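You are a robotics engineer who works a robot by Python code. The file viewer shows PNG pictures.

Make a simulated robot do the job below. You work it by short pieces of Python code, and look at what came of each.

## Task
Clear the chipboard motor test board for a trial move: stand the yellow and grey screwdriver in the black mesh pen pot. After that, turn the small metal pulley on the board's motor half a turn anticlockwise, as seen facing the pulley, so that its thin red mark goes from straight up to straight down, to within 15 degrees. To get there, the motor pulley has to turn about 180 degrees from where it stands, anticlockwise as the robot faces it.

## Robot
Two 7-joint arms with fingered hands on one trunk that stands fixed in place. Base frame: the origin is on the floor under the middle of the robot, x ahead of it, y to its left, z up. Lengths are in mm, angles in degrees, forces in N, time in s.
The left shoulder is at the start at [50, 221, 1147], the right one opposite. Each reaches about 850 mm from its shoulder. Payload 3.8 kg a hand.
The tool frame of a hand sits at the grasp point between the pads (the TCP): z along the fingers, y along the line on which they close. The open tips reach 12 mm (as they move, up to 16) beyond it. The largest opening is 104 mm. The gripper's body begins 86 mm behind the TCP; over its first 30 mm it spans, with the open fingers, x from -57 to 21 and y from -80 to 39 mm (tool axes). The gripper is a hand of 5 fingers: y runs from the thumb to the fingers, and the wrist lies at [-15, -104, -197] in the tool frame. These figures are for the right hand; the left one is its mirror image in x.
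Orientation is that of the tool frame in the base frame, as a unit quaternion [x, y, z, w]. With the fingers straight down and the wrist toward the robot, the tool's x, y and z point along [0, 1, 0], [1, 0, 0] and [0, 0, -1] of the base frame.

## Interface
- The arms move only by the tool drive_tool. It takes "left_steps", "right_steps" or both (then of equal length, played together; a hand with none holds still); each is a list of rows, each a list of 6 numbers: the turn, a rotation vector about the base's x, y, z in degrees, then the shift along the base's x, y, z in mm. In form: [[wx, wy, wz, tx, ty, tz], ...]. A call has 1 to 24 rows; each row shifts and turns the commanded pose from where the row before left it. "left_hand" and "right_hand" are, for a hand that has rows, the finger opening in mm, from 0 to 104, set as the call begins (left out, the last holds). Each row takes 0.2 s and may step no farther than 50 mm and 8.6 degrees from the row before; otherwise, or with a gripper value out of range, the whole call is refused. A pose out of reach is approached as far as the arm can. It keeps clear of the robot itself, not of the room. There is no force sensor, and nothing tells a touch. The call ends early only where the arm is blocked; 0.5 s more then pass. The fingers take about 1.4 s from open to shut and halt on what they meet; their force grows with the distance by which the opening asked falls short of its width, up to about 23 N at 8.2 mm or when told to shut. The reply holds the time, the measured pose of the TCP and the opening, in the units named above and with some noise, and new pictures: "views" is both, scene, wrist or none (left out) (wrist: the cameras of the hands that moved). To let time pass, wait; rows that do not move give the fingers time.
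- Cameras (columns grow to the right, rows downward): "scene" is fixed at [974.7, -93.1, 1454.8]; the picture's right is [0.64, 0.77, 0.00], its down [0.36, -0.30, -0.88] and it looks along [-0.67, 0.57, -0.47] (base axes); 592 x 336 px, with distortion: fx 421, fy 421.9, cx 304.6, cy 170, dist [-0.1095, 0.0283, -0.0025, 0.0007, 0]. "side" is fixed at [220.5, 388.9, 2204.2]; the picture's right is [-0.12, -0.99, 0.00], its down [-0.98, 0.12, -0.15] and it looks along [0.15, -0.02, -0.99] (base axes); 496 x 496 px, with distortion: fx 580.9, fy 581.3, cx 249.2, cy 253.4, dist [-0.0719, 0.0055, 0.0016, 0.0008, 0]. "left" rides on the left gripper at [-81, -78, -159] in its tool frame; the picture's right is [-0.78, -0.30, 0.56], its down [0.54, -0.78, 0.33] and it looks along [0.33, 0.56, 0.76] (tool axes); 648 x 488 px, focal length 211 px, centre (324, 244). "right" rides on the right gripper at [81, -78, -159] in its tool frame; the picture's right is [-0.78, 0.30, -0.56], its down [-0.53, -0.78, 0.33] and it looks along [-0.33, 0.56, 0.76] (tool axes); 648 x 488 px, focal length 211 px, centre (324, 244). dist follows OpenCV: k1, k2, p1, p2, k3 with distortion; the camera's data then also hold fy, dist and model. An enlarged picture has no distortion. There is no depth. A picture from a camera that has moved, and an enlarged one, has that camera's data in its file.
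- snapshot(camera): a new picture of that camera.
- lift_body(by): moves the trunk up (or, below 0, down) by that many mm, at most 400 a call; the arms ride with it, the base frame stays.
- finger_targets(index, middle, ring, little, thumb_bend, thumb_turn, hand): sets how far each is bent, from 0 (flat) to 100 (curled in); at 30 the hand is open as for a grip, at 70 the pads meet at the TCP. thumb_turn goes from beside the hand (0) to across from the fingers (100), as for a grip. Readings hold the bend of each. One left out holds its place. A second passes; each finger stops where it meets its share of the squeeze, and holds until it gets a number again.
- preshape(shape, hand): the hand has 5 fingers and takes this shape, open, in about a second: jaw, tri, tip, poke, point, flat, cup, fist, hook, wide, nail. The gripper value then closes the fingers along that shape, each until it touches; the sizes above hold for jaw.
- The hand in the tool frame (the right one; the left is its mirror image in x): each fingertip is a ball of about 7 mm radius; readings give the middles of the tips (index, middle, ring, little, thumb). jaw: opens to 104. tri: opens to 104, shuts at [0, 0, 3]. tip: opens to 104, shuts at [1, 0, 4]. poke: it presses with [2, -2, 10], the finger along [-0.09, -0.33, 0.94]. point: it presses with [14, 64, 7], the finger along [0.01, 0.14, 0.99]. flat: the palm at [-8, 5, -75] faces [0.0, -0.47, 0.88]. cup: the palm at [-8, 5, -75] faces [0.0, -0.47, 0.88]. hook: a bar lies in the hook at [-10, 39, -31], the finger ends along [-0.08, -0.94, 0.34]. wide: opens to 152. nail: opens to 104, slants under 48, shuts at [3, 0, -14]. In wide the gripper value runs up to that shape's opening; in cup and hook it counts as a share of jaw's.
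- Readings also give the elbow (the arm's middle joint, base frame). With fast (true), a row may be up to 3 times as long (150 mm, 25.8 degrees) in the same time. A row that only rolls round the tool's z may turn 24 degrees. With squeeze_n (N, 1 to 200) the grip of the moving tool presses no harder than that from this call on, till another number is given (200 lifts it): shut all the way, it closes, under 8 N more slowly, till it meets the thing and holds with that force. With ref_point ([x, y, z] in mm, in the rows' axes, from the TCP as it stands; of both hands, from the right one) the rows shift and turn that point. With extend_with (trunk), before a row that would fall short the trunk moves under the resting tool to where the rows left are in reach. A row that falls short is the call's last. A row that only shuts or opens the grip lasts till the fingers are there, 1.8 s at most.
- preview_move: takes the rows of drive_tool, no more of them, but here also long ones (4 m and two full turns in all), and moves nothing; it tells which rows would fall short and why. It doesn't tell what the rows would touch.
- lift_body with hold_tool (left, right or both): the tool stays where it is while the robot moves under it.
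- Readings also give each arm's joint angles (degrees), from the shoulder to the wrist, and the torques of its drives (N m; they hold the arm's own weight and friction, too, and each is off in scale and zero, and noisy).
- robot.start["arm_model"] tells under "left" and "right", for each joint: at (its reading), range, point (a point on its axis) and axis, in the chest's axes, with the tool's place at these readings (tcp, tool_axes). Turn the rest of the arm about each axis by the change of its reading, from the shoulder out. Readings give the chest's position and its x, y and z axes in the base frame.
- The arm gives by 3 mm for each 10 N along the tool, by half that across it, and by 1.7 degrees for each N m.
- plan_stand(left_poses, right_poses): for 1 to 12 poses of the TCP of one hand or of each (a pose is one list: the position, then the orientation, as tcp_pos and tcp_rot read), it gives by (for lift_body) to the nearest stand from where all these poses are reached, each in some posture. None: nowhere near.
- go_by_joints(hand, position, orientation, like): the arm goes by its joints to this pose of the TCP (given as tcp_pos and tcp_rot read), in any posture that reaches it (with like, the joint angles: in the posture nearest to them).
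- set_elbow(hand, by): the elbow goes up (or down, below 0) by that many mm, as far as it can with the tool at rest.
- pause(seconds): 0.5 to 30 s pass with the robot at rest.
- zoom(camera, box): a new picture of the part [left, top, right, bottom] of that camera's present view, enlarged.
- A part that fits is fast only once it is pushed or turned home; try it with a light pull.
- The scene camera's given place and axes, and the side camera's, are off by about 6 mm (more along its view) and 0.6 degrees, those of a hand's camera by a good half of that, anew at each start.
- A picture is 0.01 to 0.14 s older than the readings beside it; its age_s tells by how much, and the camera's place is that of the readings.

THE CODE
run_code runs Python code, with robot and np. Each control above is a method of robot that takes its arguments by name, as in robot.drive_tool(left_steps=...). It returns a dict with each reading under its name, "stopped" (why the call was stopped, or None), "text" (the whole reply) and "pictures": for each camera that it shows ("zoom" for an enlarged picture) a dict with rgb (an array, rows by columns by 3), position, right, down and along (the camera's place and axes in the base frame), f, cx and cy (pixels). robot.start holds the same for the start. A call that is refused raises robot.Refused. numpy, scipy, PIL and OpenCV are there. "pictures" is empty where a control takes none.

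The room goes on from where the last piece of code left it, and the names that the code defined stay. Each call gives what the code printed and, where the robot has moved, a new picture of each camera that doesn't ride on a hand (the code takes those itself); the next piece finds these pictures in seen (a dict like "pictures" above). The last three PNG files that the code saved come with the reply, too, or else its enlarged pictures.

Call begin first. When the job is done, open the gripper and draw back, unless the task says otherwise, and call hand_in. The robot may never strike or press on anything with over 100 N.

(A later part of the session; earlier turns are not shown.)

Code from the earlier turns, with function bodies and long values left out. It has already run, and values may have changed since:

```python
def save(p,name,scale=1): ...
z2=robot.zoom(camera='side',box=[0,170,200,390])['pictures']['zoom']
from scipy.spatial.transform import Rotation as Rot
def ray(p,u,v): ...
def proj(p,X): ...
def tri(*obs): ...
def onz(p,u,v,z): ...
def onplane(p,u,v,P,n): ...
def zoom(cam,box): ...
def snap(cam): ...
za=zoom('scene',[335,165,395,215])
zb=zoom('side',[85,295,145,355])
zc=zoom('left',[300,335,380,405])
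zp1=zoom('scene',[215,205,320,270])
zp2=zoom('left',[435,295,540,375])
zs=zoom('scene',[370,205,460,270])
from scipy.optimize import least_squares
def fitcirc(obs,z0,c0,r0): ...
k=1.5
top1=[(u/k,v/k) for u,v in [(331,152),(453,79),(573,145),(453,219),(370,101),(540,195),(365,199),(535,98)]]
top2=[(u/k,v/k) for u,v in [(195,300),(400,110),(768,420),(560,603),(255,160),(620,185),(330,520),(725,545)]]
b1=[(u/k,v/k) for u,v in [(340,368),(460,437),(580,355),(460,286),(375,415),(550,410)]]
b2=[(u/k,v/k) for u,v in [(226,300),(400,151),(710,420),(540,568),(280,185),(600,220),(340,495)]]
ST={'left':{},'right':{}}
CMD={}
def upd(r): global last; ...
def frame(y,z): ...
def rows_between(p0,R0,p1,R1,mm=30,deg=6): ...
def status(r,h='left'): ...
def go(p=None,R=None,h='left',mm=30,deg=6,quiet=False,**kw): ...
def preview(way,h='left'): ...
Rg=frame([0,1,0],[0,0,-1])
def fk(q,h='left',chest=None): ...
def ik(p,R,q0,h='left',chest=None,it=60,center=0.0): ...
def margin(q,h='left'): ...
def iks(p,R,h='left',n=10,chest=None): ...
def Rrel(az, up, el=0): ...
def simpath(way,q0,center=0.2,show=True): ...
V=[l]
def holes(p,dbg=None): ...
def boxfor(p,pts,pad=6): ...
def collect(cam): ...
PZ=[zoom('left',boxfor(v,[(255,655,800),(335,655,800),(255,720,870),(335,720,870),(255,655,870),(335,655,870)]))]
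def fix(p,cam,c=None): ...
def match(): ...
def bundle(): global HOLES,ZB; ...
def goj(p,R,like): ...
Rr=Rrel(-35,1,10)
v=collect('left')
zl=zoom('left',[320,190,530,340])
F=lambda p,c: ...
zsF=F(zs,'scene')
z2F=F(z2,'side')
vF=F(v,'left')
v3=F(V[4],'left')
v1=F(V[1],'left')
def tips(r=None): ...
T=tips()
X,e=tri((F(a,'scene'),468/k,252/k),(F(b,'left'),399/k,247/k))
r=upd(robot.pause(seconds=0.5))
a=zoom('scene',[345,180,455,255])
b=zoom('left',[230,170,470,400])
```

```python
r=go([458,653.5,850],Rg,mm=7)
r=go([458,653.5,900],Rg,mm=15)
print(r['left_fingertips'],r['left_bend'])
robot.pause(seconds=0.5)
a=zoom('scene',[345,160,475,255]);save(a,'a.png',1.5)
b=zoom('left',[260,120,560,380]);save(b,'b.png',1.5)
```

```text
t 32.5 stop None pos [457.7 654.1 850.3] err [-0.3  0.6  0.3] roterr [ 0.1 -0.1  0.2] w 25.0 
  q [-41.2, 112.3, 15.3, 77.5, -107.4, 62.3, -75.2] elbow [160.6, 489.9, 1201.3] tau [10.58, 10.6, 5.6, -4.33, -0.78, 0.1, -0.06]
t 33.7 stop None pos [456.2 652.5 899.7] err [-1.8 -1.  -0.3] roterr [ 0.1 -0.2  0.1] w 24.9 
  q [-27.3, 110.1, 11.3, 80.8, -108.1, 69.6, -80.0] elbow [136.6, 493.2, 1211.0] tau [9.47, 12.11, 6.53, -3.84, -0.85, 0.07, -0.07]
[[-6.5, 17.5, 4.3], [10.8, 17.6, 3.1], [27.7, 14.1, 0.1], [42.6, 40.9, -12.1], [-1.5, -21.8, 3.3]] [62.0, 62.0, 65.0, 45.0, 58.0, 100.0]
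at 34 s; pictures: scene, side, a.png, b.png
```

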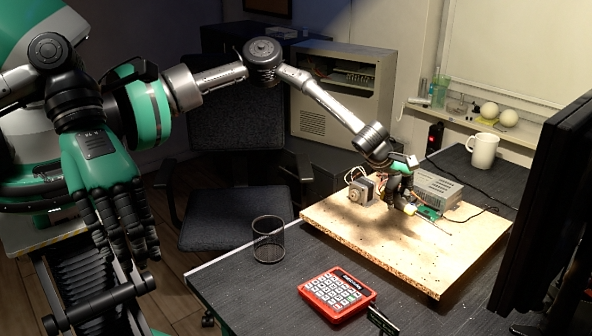

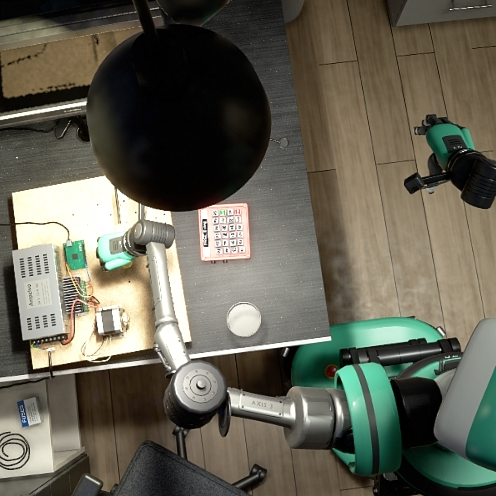

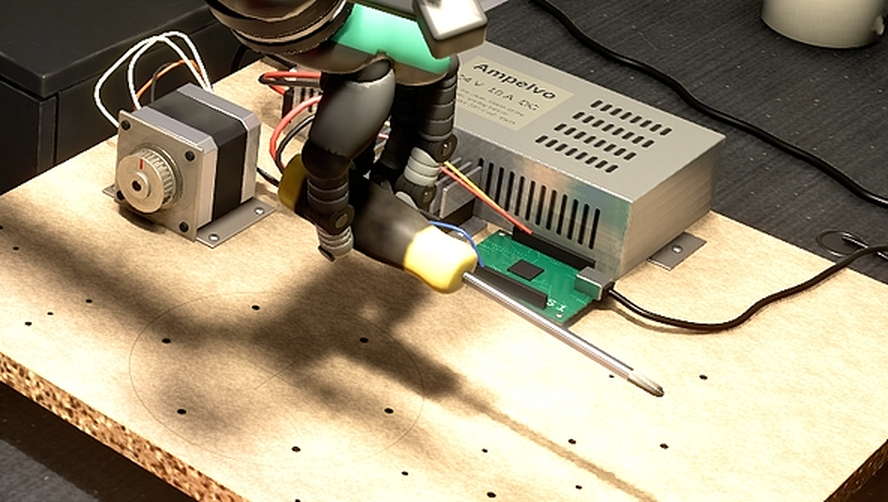

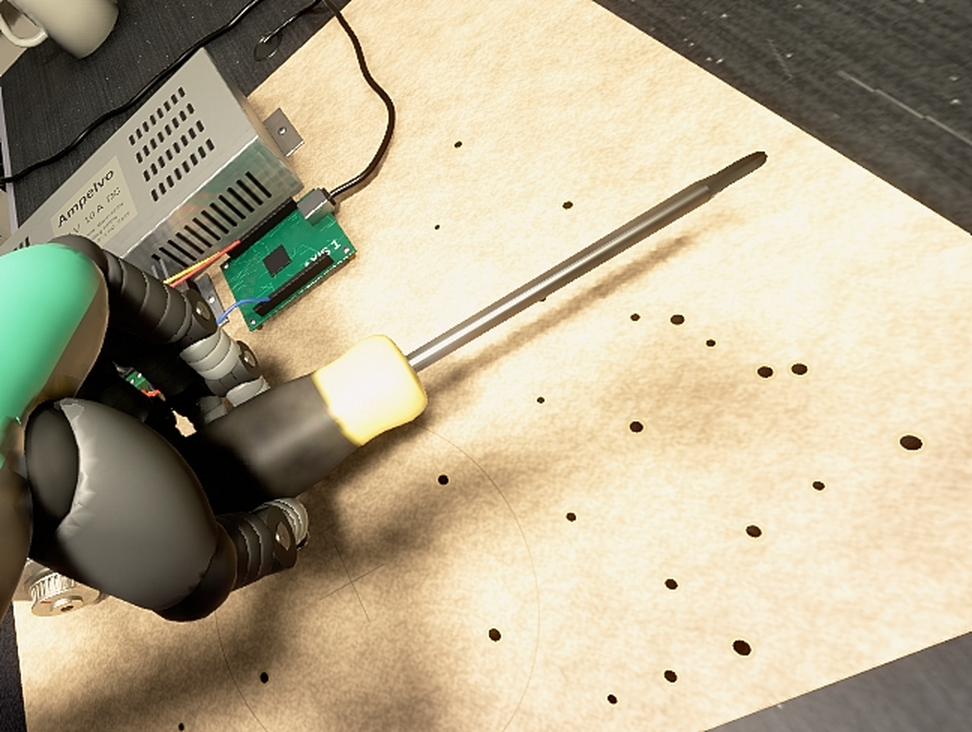

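```python
def totool(X): return ST['left']['R'].inv().apply(np.array(X)-ST['left']['p'])
tipW,e=tri((F(a,'scene'),662/k,393/k),(F(b,'left'),766/k,156/k));print(tipW,e,totool(tipW))
colW,e=tri((F(a,'scene'),467/k,277/k),(F(b,'left'),412/k,364/k));print(colW,e,totool(colW))
TIP=totool(tipW);COL=totool(colW)
pA=np.array([458,653.5,1020]);pB=np.array([263,400,1070]);
rv=(Rr*Rg.inv()).as_rotvec()
for s in np.linspace(0,1,9):
    R=Rot.from_rotvec(rv*s)*Rg;p=pA+(pB-pA)*s
    print(round(s,2),'tip',(p+R.apply(TIP)).round(),'cam',(p+R.apply([-81,-78,-159])).round(),'wrist',(p+R.apply([15,-104,-197])).round())
print(preview([(pA,Rg),(pB,Rr),([263,400,910],Rr)])['text'])
```

```text
[616.1 659.5 885. ] [0.1 0.1] [-159.8    6.7   15.3]
[515.  656.  894.6] [0.1 0.1] [-58.8   3.3   5.3]
0.0 tip [ 618.  660. 1005.] cam [ 539.  576. 1179.] wrist [ 443.  550. 1217.]
0.12 tip [586. 663. 995.] cam [ 538.  602. 1189.] wrist [ 453.  562. 1241.]
0.25 tip [545. 659. 980.] cam [ 522.  631. 1186.] wrist [ 452.  584. 1252.]
0.38 tip [496. 645. 962.] cam [ 489.  657. 1170.] wrist [ 436.  610. 1250.]
0.5 tip [443. 619. 942.] cam [ 441.  674. 1144.] wrist [ 405.  634. 1236.]
0.62 tip [389. 580. 925.] cam [ 381.  675. 1112.] wrist [ 359.  648. 1212.]
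0.75 tip [336. 529. 913.] cam [ 312.  657. 1077.] wrist [ 302.  648. 1182.]
0.88 tip [289. 469. 907.] cam [ 239.  619. 1044.] wrist [ 236.  631. 1150.]
1.0 tip [249. 402. 910.] cam [ 168.  562. 1018.] wrist [ 166.  595. 1119.]
every row is in reach
left fingertips at the last pose, as now bent (base frame): [[255.0, 384.0, 903.0], [257.0, 382.0, 921.0], [259.0, 386.0, 937.0], [236.0, 369.0, 955.0], [278.0, 416.0, 909.0]]
at 34 s; pictures: scene, side
```

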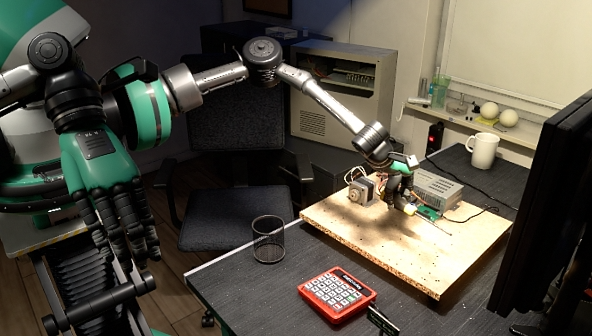

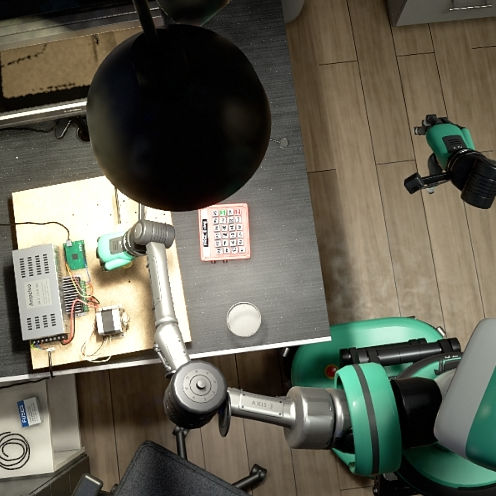

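```python
go(pA,Rg,mm=25)
go(pB,Rr,mm=20,deg=4.5)
r=upd(robot.pause(seconds=0.5));print(r['left_fingertips'])
a=zoom('scene',[170,80,370,280]);save(a,'a.png',1.5)
b=snap('left');save(b,'b.png',1.5)
```

```text
t 35.7 stop None pos [ 457.8  653.2 1019.4] err [-0.2 -0.3 -0.6] roterr [ 0.1 -0.2  0.2] w 24.9 
  q [-12.2, 111.9, 11.7, 79.4, -105.1, 82.1, -90.6] elbow [122.4, 488.6, 1240.5] tau [9.42, 13.6, 6.56, -3.61, -1.09, -0.07, -0.09]
t 43.6 stop None pos [ 261.7  402.3 1068.7] err [-1.3  2.3 -1.3] roterr [ 0.  -0.1 -0. ] w 24.4 
  q [35.2, 139.0, -74.7, 112.8, 20.0, 96.8, -38.6] elbow [-31.0, 434.3, 1326.4] tau [0.72, 10.34, 4.1, -3.43, 0.89, 1.09, 0.06]
[[-3.8, 17.6, 4.7], [9.7, 18.0, 4.8], [27.7, 14.1, 0.1], [42.6, 40.9, -12.1], [0.5, -22.3, 2.6]]
at 44 s; pictures: scene, side, a.png, b.png
```

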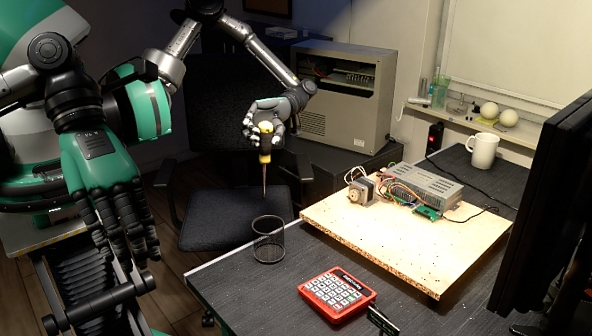

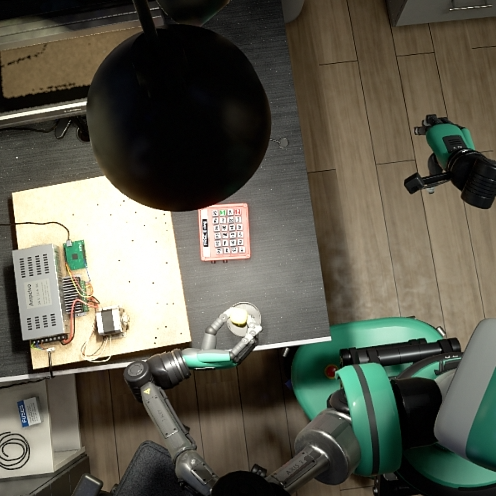

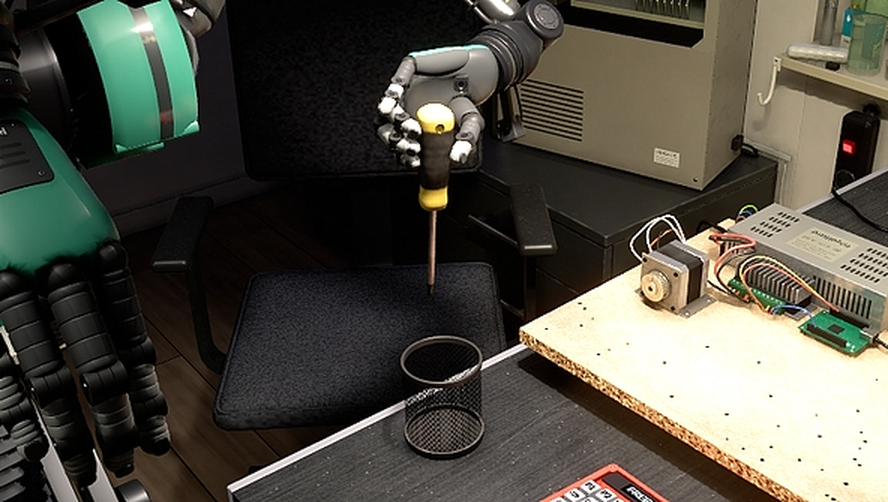

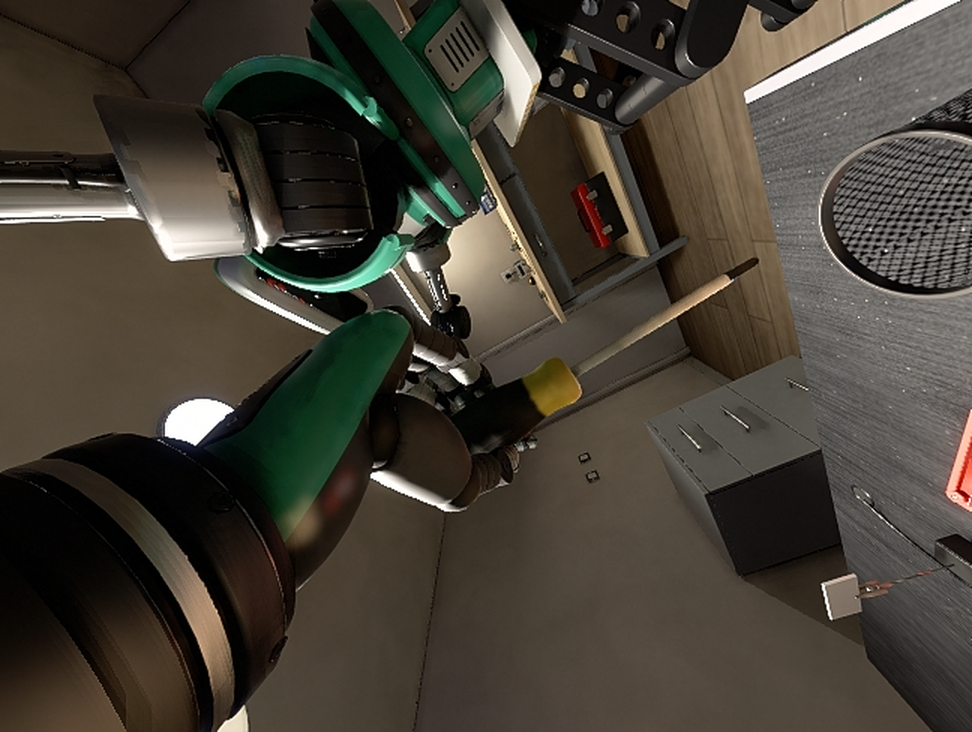

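```python
tipW,e=tri((F(a,'scene'),431/k,294/k),(F(b,'left'),757/k,260/k));print(tipW,e,totool(tipW))
o,d=ray(F(zp1,'scene'),460/k,458/k)
POT=np.array([263.5,400.])
s=least_squares(lambda t:np.linalg.norm((o+d*t[0])[:2]-POT)-41,[1000]);print('pot foot',o+d*s.x[0])
print('hand-cam ray vs old tip',totool(ray(F(b,'left'),757/k,260/k)[0]),proj(F(b,'left'),ST['left']['p']+ST['left']['R'].apply(TIP))*k)
dz=np.array([np.cos(np.radians(-35)),np.sin(np.radians(-35))])
def tippose(off,z,el): 
    R=Rrel(-35,1,el);return np.r_[POT-dz*off,z]-R.apply(TIP),R
way=[tippose(0,860,12),tippose(5,800,15),tippose(22,765,25),tippose(28,751,30)]
for p,R in way: print(p,'cam',p+R.apply([-81,-78,-159]))
print(preview(way)['text'])
```

```text
[245.9 403.  911. ] [0.4 0.4] [-158.     8.4   14.1]
pot foot [296.  375.  746.8]
hand-cam ray vs old tip [ -81.5  -78.4 -157.9] [762.6 260.8]
[ 282.3  395.  1019.5] cam [185.8 557.8 973.4]
[285.  393.1 958.4] cam [186.8 557.1 921.3]
[293.3 387.3 916.3] cam [191.9 553.5 910.1]
[299.  383.3 897.1] cam [197.8 549.4 906.4]
every row is in reach
left fingertips at the last pose, as now bent (base frame): [[289.0, 369.0, 891.0], [295.0, 365.0, 903.0], [301.0, 366.0, 920.0], [284.0, 345.0, 940.0], [313.0, 401.0, 895.0]]
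at 44 s; pictures: scene, side
```

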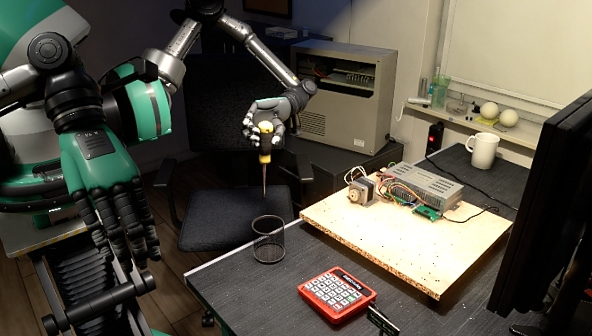

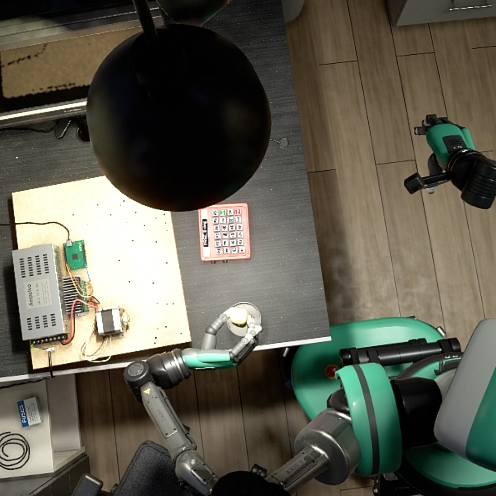

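```python
TIP=np.array([-159,7.8,14.5])
go(*tippose(0,860,12),mm=15,deg=3)
go(*tippose(5,800,15),mm=15,deg=3)
go(*tippose(22,765,25),mm=10,deg=2.5)
r=upd(robot.pause(seconds=0.5))
a=zoom('scene',[205,160,345,275]);save(a,'a.png',1.5)
b=zoom('left',[300,100,620,360]);save(b,'b.png',1.5)
c=zoom('side',[190,270,290,370]);save(c,'c.png',1.5)
```

```text
t 45.4 stop None pos [ 283.3  396.3 1017.7] err [-0.1  0.7 -0.8] roterr [-0.1 -0.1  0.2] w 24.4 
  q [32.0, 131.8, -73.9, 111.6, 18.5, 90.1, -40.8] elbow [-6.1, 456.7, 1303.7] tau [1.68, 11.99, 4.17, -2.66, 0.89, 0.98, 0.02]
t 46.9 stop None pos [285.  395.  957.5] err [-1.1  1.3  0.2] roterr [0.3 0.2 0.1] w 24.4 
  q [29.5, 124.3, -75.5, 109.3, 15.0, 84.2, -43.4] elbow [9.2, 476.9, 1274.8] tau [1.39, 12.15, 3.75, -2.12, 0.69, 1.0, 0.0]
t 48.4 stop None pos [291.8 389.8 914.1] err [-2.4  1.8 -1.1] roterr [-0.1 -0.   0. ] w 24.4 
  q [25.1, 121.6, -70.8, 109.3, 10.7, 76.0, -36.7] elbow [25.2, 482.9, 1268.6] tau [2.89, 12.62, 3.84, -1.94, 0.55, 0.92, -0.01]
at 49 s; pictures: scene, side, a.png, b.png, c.png
```

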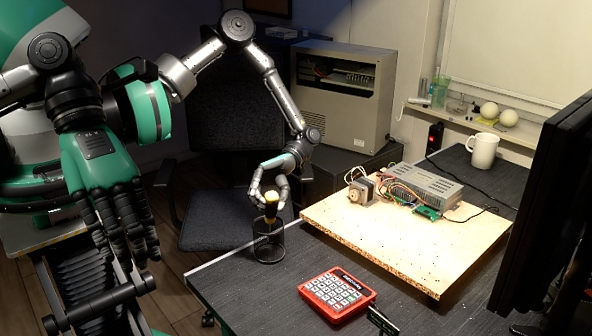

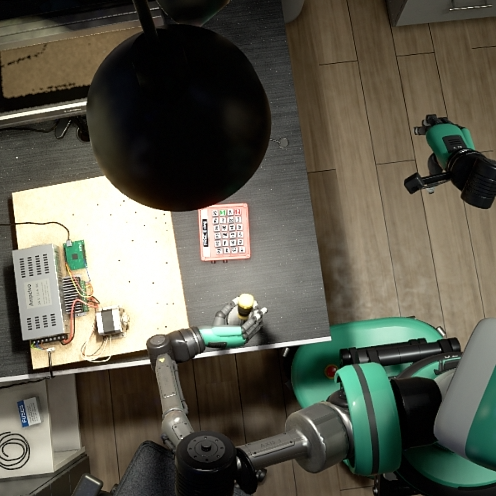

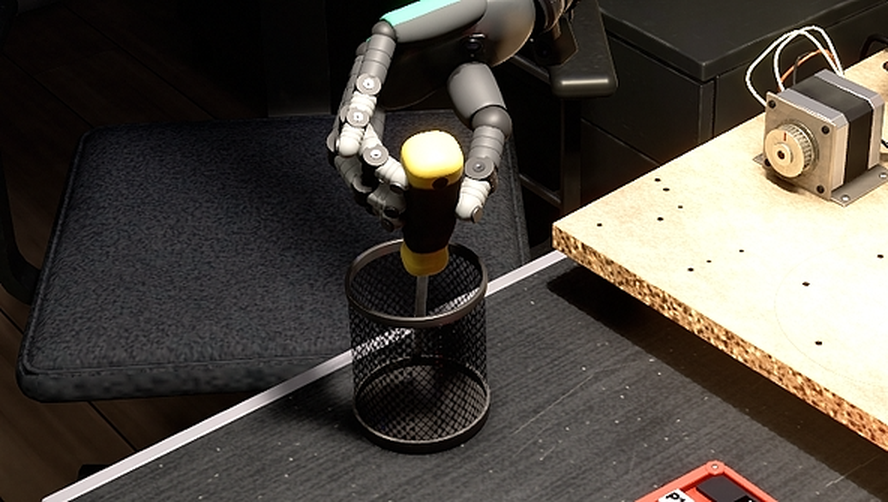

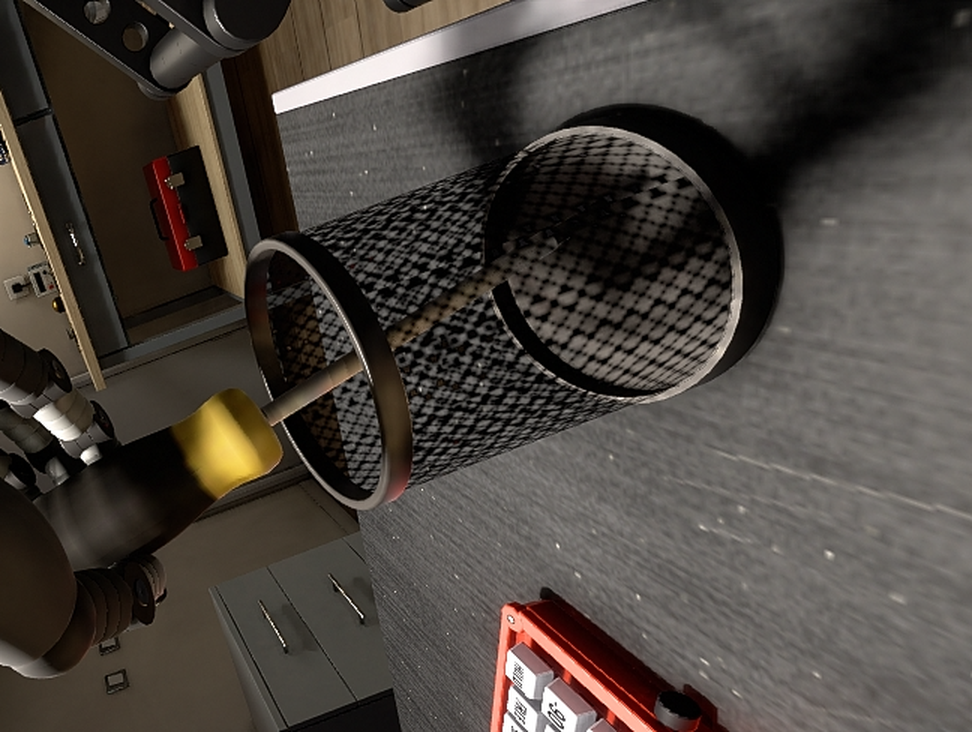

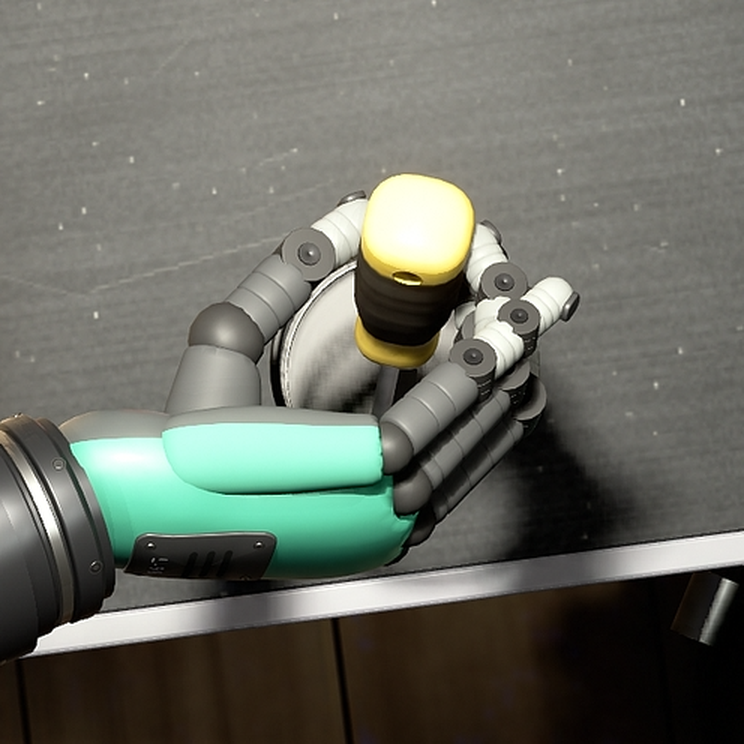

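```python
go(*tippose(27,751,31),mm=5,deg=1.5)
r=upd(robot.pause(seconds=0.5))
print('tip',ST['left']['p']+ST['left']['R'].apply(TIP))
a=zoom('scene',[205,160,345,275]);save(a,'a.png',1.5)
b=zoom('left',[300,100,620,360]);save(b,'b.png',1.5)
```

```text
t 50.2 stop None pos [301.7 383.1 894. ] err [-1.1  1.1 -0.8] roterr [-0.1  0.   0. ] w 24.4 
  q [22.2, 120.4, -66.2, 109.9, 7.8, 70.8, -30.6] elbow [35.3, 485.0, 1262.7] tau [2.7, 11.91, 2.99, -2.09, 0.28, 0.61, 0.02]
tip [240.1 416.  750.1]
at 51 s; pictures: scene, side, a.png, b.png
```

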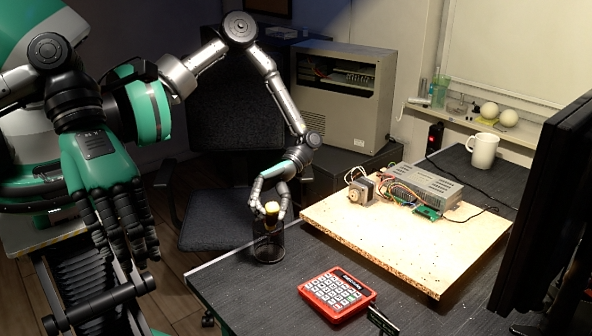

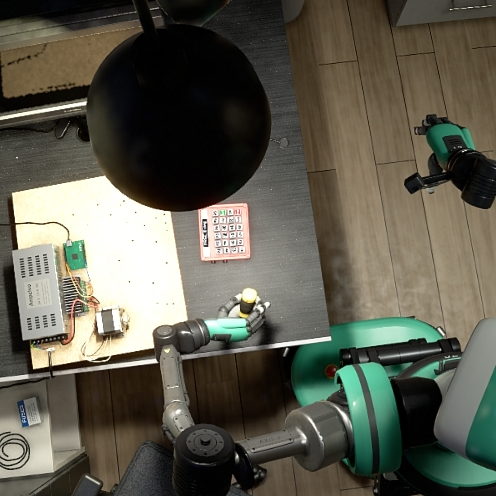

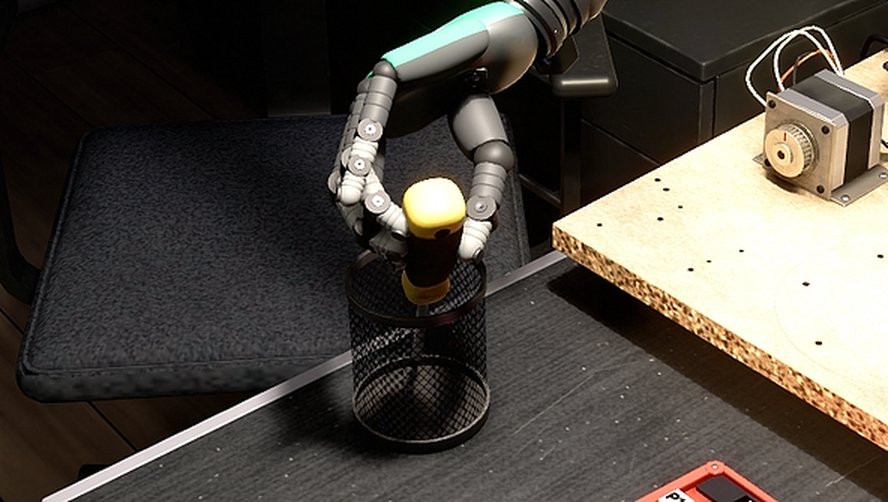

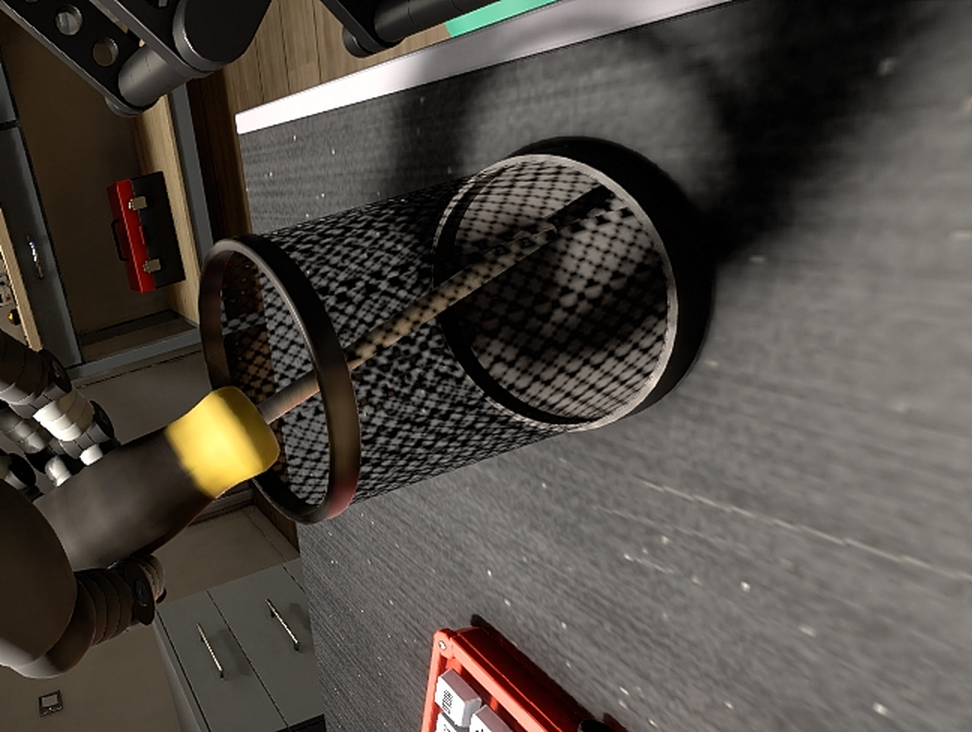

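```python
r=upd(robot.drive_tool(left_steps=[[0]*6]*3,left_hand=36));print(r['left_width'],r['left_fingertips'])
r=upd(robot.pause(seconds=0.7))
a=zoom('scene',[205,160,345,275]);save(a,'c.png',1.5)
r=upd(robot.drive_tool(left_steps=[[0]*6]*3,left_hand=70));print(r['left_width'],r['left_fingertips'])
r=upd(robot.pause(seconds=1))
a=zoom('scene',[205,160,345,275]);save(a,'a.png',1.5)
b=zoom('left',[300,100,620,360]);save(b,'b.png',1.5)
```

```text
35.8 [[-4.7, 25.6, 3.7], [11.4, 25.8, 3.8], [28.2, 25.7, -0.4], [43.1, 34.6, -11.7], [-0.6, -26.3, 2.5]]
70.7 [[-7.0, 41.9, 4.3], [11.2, 42.6, 3.3], [28.0, 43.0, 0.6], [41.2, 42.5, -13.1], [0.6, -43.5, 2.7]]
at 56 s; pictures: scene, side, c.png, a.png, b.png
```

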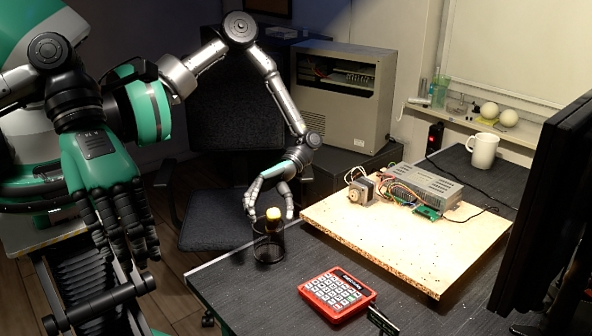

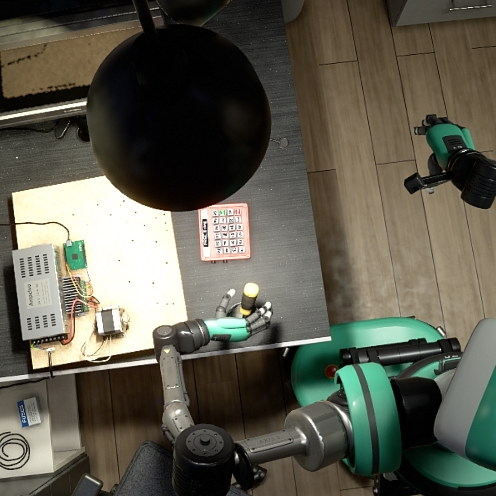

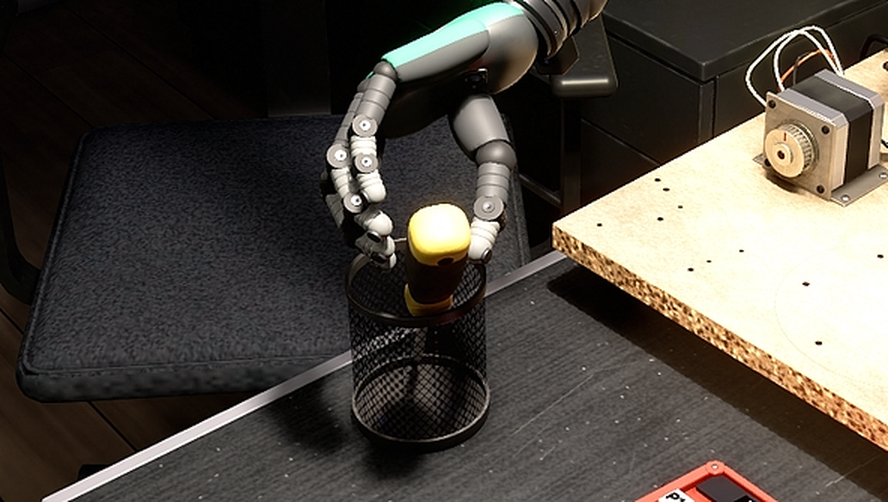

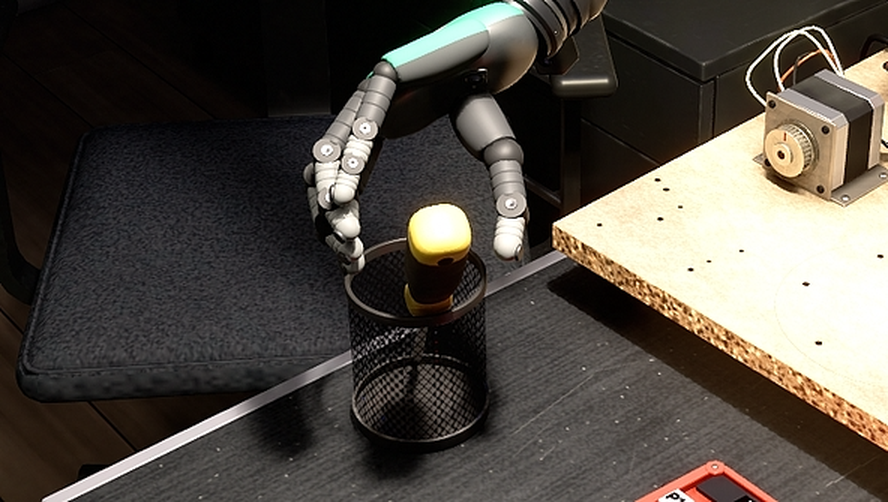

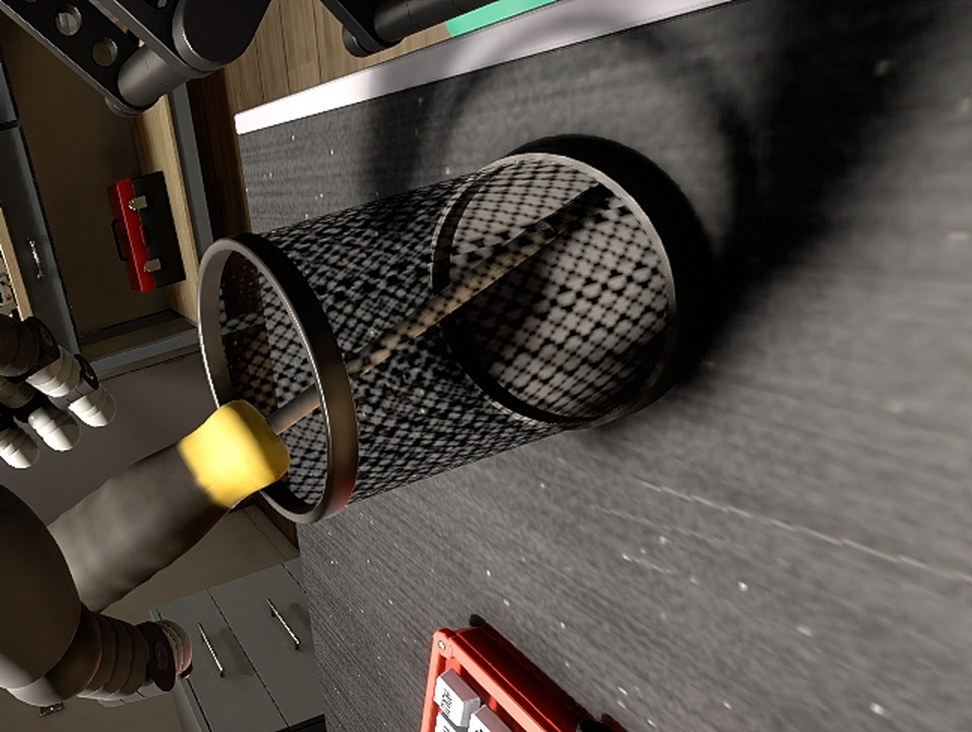

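```python
p,R=CMD['left']
go(p+R.apply([10,0,-45]),R,mm=10)
go(CMD['left'][0]+[0,0,110],R,mm=20)
a=zoom('scene',[205,160,345,275]);save(a,'a.png',1.5)
A=F(za,'scene');B=F(zb,'side');C=F(zc,'left');D=F(PZ[0],'left')
def T4(a=None,b=None,c=None,d=None):
    obs=[(P,u[0]/k,u[1]/k) for P,u in ((A,a),(B,b),(C,c),(D,d)) if u is not None]
    return tri(*obs)
print('bore',T4((317,309),(553,288),(532,317),(562,281)))
print('screw top -x',T4((295,190),(464,417),(458,486),(458,479)))
print('screw top +x',T4((420,251),(430,181),None,(368,166)))
print('screw bot +x',T4((408,389),(482,191),None,(514,143)))
print('screw bot -x',T4((285,327),(516,420),(569,451),(607,421)))
print('mark outer',T4((327,257),(519,289),(481,331),(496,297)))
print('mark inner',T4((326,276),(527,288),(497,329),(517,292)))
print('plate top corner -x',T4((286,165),(453,447),(450,527),(440,538)))
print('plate top corner +x',T4((444,247),(411,151),None,(333,130)))
print('foot corner',T4((467,428),(456,112),None,(485,54)))
```

```text
t 57.2 stop None pos [273.1 402.8 925.4] err [-2.3  1.6 -1.1] roterr [ 0.1 -0.2  0. ] w 70.7 
  q [24.3, 127.3, -70.5, 110.9, 8.9, 76.9, -32.8] elbow [18.8, 470.4, 1291.6] tau [2.56, 11.32, 3.32, -2.87, 0.5, 0.99, 0.02]
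t 58.8 stop None pos [ 274.   403.  1035.6] err [-1.4  1.8 -0.9] roterr [-0.  -0.2 -0. ] w 70.7 
  q [32.6, 140.4, -65.9, 113.6, 10.7, 86.8, -20.7] elbow [-22.6, 426.5, 1336.5] tau [1.47, 11.31, 4.28, -3.59, 0.83, 0.86, -0.04]
bore (array([300.1, 665.8, 838.4]), array([0.3, 1.1, 2.2, 1.1]))
screw top -x (array([276.6, 679.8, 861.3]), array([0.2, 0.8, 2.1, 1.3]))
screw top +x (array([322.4, 681.5, 861.2]), array([0.3, 0.3, 0.3]))
screw bot +x (array([322.5, 681.3, 816. ]), array([0.2, 0.3, 0.3]))
screw bot -x (array([276.6, 679.7, 815.8]), array([0.5, 1. , 2.4, 1.2]))
mark outer (array([299.9, 668.9, 854. ]), array([0.1, 0.8, 2.2, 1.4]))
mark inner (array([299.9, 668.8, 848. ]), array([0.2, 1.1, 2.4, 1.2]))
plate top corner -x (array([270.8, 681.3, 866.5]), array([0.3, 1. , 1.7, 0.6]))
plate top corner +x (array([328.6, 684.1, 864.5]), array([0.2, 0.7, 0.5]))
foot corner (array([339.5, 686.9, 808.9]), array([0.8, 0.7, 0.3]))
at 59 s; pictures: scene, side, a.png
```

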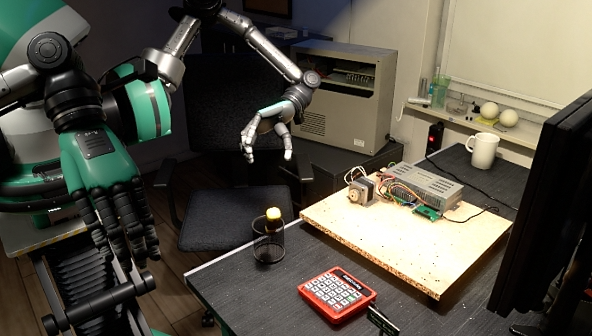

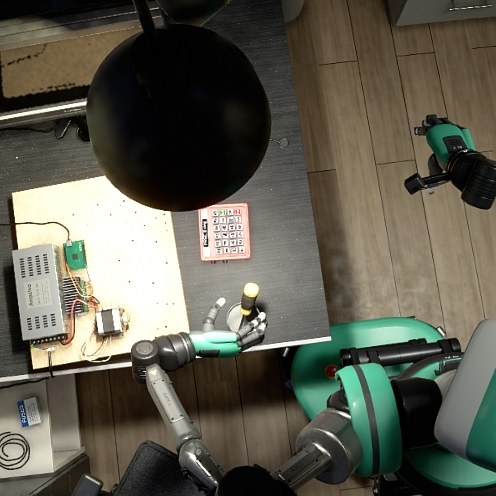

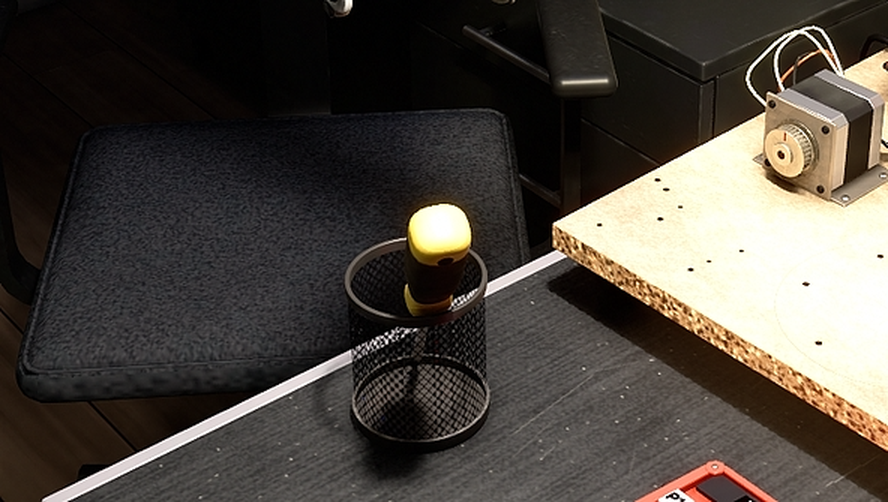

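```python
N=np.array([-0.037,0.999,0]);N/=np.linalg.norm(N);EX=np.array([N[1],-N[0],0]);UP=np.array([0,0,1.])
PC=np.array([300.0,668.8,838.4])   # centre of the front flange face
def Rp(phi,e):
    R0=frame(EX,N*np.cos(np.radians(e))-UP*np.sin(np.radians(e)))
    return Rot.from_rotvec(-N*np.radians(phi))*R0
print(last['chest position'],last['chest axes'])
for e in (45,55,65):
  for phi in (-45,-15,20):
    s=iks(PC+N*3,Rp(phi,e),n=8)
    for m,q,pts in s[:2]: print(e,phi,round(m),q.round(),'elbow',pts[3].round(),'wrist',pts[5].round())
r=upd(robot.preshape(shape='tip',hand='left'));print(r['left_fingertips'],r['left_bend'],r['left_width'])
```

```text
[11.7, 0.4, 1147.7] [[0.9893, 0.0, -0.146], [0.0, 1.0, 0.0], [0.146, 0.0, 0.9893]]
45 -45 45 [ 71.  99. -87.  99.  54. -70. -14.] elbow [  37.  514. 1151.] wrist [ 337.  544. 1018.]
45 -45 28 [ 36.   5.  57.  99. -36. -85. -96.] elbow [199. 272. 894.] wrist [ 337.  544. 1018.]
45 -15 32 [-21.  33.  48. 112.  22. -69. -40.] elbow [-45. 401. 931.] wrist [ 243.  541. 1010.]
45 -15 23 [  6. 124. -55. 112.  18. -29.  63.] elbow [  75.  476. 1286.] wrist [ 243.  541. 1010.]
45 20 27 [ -8.   4.  63. 114.  42. -42. -69.] elbow [-16. 269. 860.] wrist [155. 537. 944.]
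45 20 23 [  87.  124. -121.  114.  -39.  -34.   89.] elbow [ -93.  477. 1151.] wrist [155. 537. 944.]
55 -45 29 [-26.  72.  31.  92.  48. -86. -26.] elbow [  30.  504. 1067.] wrist [ 350.  573. 1033.]
55 -45 25 [ 97.   2. 107.  92.  90.  46.  66.] elbow [ 342.  258. 1129.] wrist [ 350.  573. 1033.]
55 -15 36 [-22.  39.  50. 108.  33. -73. -37.] elbow [-38. 425. 950.] wrist [ 247.  569. 1030.]
55 -15 29 [ 35. 118. -69. 108.  50. -28.  22.] elbow [  10.  493. 1246.] wrist [ 247.  569. 1030.]
55 20 27 [  6.   4.  73. 111.  44. -61. -76.] elbow [ 49. 271. 853.] wrist [147. 565. 963.]
55 20 27 [   8.    4.   74.  111. -136.   63.  102.] elbow [ 65. 266. 852.] wrist [147. 565. 963.]
65 -45 42 [ 46.  95. -58.  84.  76. -73. -19.] elbow [  62.  514. 1153.] wrist [ 360.  604. 1043.]
65 -45 30 [-25.  78.  28.  84.  60. -85. -24.] elbow [  47.  510. 1089.] wrist [ 360.  604. 1043.]
65 -15 40 [-24.  46.  52. 102.  46. -75. -33.] elbow [-35. 448. 977.] wrist [ 250.  600. 1044.]
65 -15 32 [ 49. 115. -76. 102.  77. -30.  -4.] elbow [  -8.  498. 1222.] wrist [ 250.  600. 1044.]
65 20 38 [-12.  17.  66. 106.  58. -57. -60.] elbow [-30. 331. 883.] wrist [141. 596. 977.]
65 20 25 [ 14. 122. -78. 106. 113.  40. -17.] elbow [  46.  485. 1272.] wrist [141. 596. 977.]
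[[0.2, 57.3, 3.4], [8.7, -3.9, -42.7], [24.3, -6.9, -53.0], [36.5, -10.1, -56.1], [-0.5, -58.8, 1.9]] [31.0, 90.0, 94.0, 93.0, 35.0, 98.0] 95.7
at 60 s; pictures: scene, side
```

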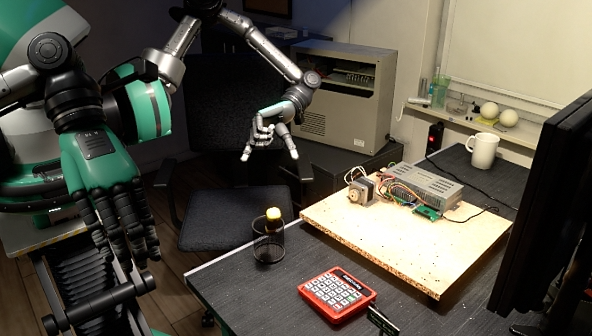

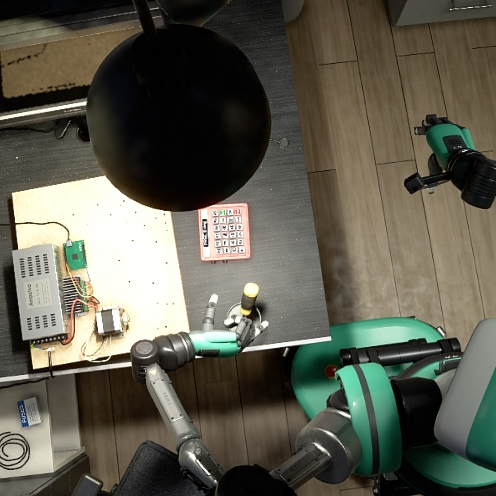

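```python
E=45
pH=PC+np.array([20,-40,190]);RH=Rp(-30,E)
q=np.array(last['left_joint angles'])
for like in ([71,99,-87,99,54,-70,-14],[-21,50,40,100,30,-75,-35]):
    qb,e,pts=ik(pH,RH,like,center=0.2);print(qb,e)
    for s in np.linspace(0,1,7):
        tt,Rt,pts,_=fk(q+(qb-q)*s);print('  ',round(s,2),tt.round(),'wrist',pts[5].round(),'elbow',pts[3].round())
```

```text
[ 77.8 111.1 -63.  114.7  63.3 -83.9 -17.3] 0.001292482235325629
   0.0 [ 274.  403. 1036.] wrist [ 201.  581. 1150.] elbow [ -22.  428. 1337.]
   0.17 [ 377.  461. 1037.] wrist [ 217.  574. 1145.] elbow [ -37.  445. 1310.]
   0.33 [ 439.  539. 1056.] wrist [ 236.  563. 1146.] elbow [ -46.  460. 1282.]
   0.5 [ 453.  613. 1066.] wrist [ 256.  551. 1153.] elbow [ -48.  473. 1254.]
   0.67 [ 428.  659. 1056.] wrist [ 276.  536. 1166.] elbow [ -44.  485. 1227.]
   0.83 [ 380.  663. 1037.] wrist [ 294.  519. 1185.] elbow [ -34.  495. 1203.]
   1.0 [ 320.  629. 1028.] wrist [ 309.  499. 1211.] elbow [ -19.  503. 1183.]
[ -30.3   68.7   62.2  114.7   45.6 -102.   -30.1] 0.001772759143427217
   0.0 [ 274.  403. 1036.] wrist [ 201.  581. 1150.] elbow [ -22.  428. 1337.]
   0.17 [ 427.  373. 1010.] wrist [ 305.  517. 1130.] elbow [  33.  462. 1308.]
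   0.33 [ 545.  351. 1027.] wrist [ 367.  447. 1123.] elbow [  72.  487. 1264.]
   0.5 [ 605.  381. 1063.] wrist [ 394.  403. 1135.] elbow [  90.  504. 1211.]
   0.67 [ 591.  469. 1077.] wrist [ 395.  399. 1161.] elbow [  85.  512. 1156.]
   0.83 [ 491.  571. 1056.] wrist [ 368.  437. 1188.] elbow [  58.  512. 1107.]
   1.0 [ 320.  629. 1028.] wrist [ 309.  499. 1211.] elbow [  12.  502. 1070.]
at 60 s; pictures: none, as the robot has not moved
```

```python
qb,e,pts=ik(pH,RH,[71,99,-87,99,54,-70,-14],center=0.2)
goj(pH,RH,qb)
r=go(PC+np.array([0,-30,110]),Rp(-15,E),left_hand=48)
r=upd(robot.pause(seconds=0.5));print(r['left_fingertips'],r['left_bend'],r['left_width'])
a=zoom('scene',[290,100,430,215]);save(a,'a.png',1.5)
b=zoom('left',[200,170,480,420]);save(b,'b.png',1.5)
c=zoom('side',[70,270,190,390]);save(c,'c.png',1.5)
```

```text
t 65.8 stop None pos [ 319.   628.2 1027.9] err [-1.  -0.6 -0.5] roterr [ 0.1  0.3 -0.1] w 95.9 
  q [74.5, 111.7, -60.4, 114.7, 64.3, -83.2, -16.9] elbow [-17.8, 505.5, 1190.1] tau [3.51, 4.83, 8.05, -1.31, -0.82, 0.12, -0.1]
t 66.9 stop None pos [299.7 639.7 948.1] err [-0.3  0.9 -0.3] roterr [ 0.1 -0.1 -0.2] w 52.5 
  q [76.1, 124.6, -80.1, 124.1, 50.4, -54.6, 1.0] elbow [-75.9, 477.6, 1196.1] tau [0.9, 4.64, 7.32, -2.15, -0.78, 0.41, -0.05]
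[[-0.3, 29.9, 3.3], [8.8, -3.9, -47.2], [25.0, -7.4, -54.9], [36.6, -8.4, -62.4], [0.2, -32.0, 3.4]] [52.0, 93.0, 95.0, 96.0, 51.0, 100.0] 47.0
at 67 s; pictures: scene, side, a.png, b.png, c.png
```

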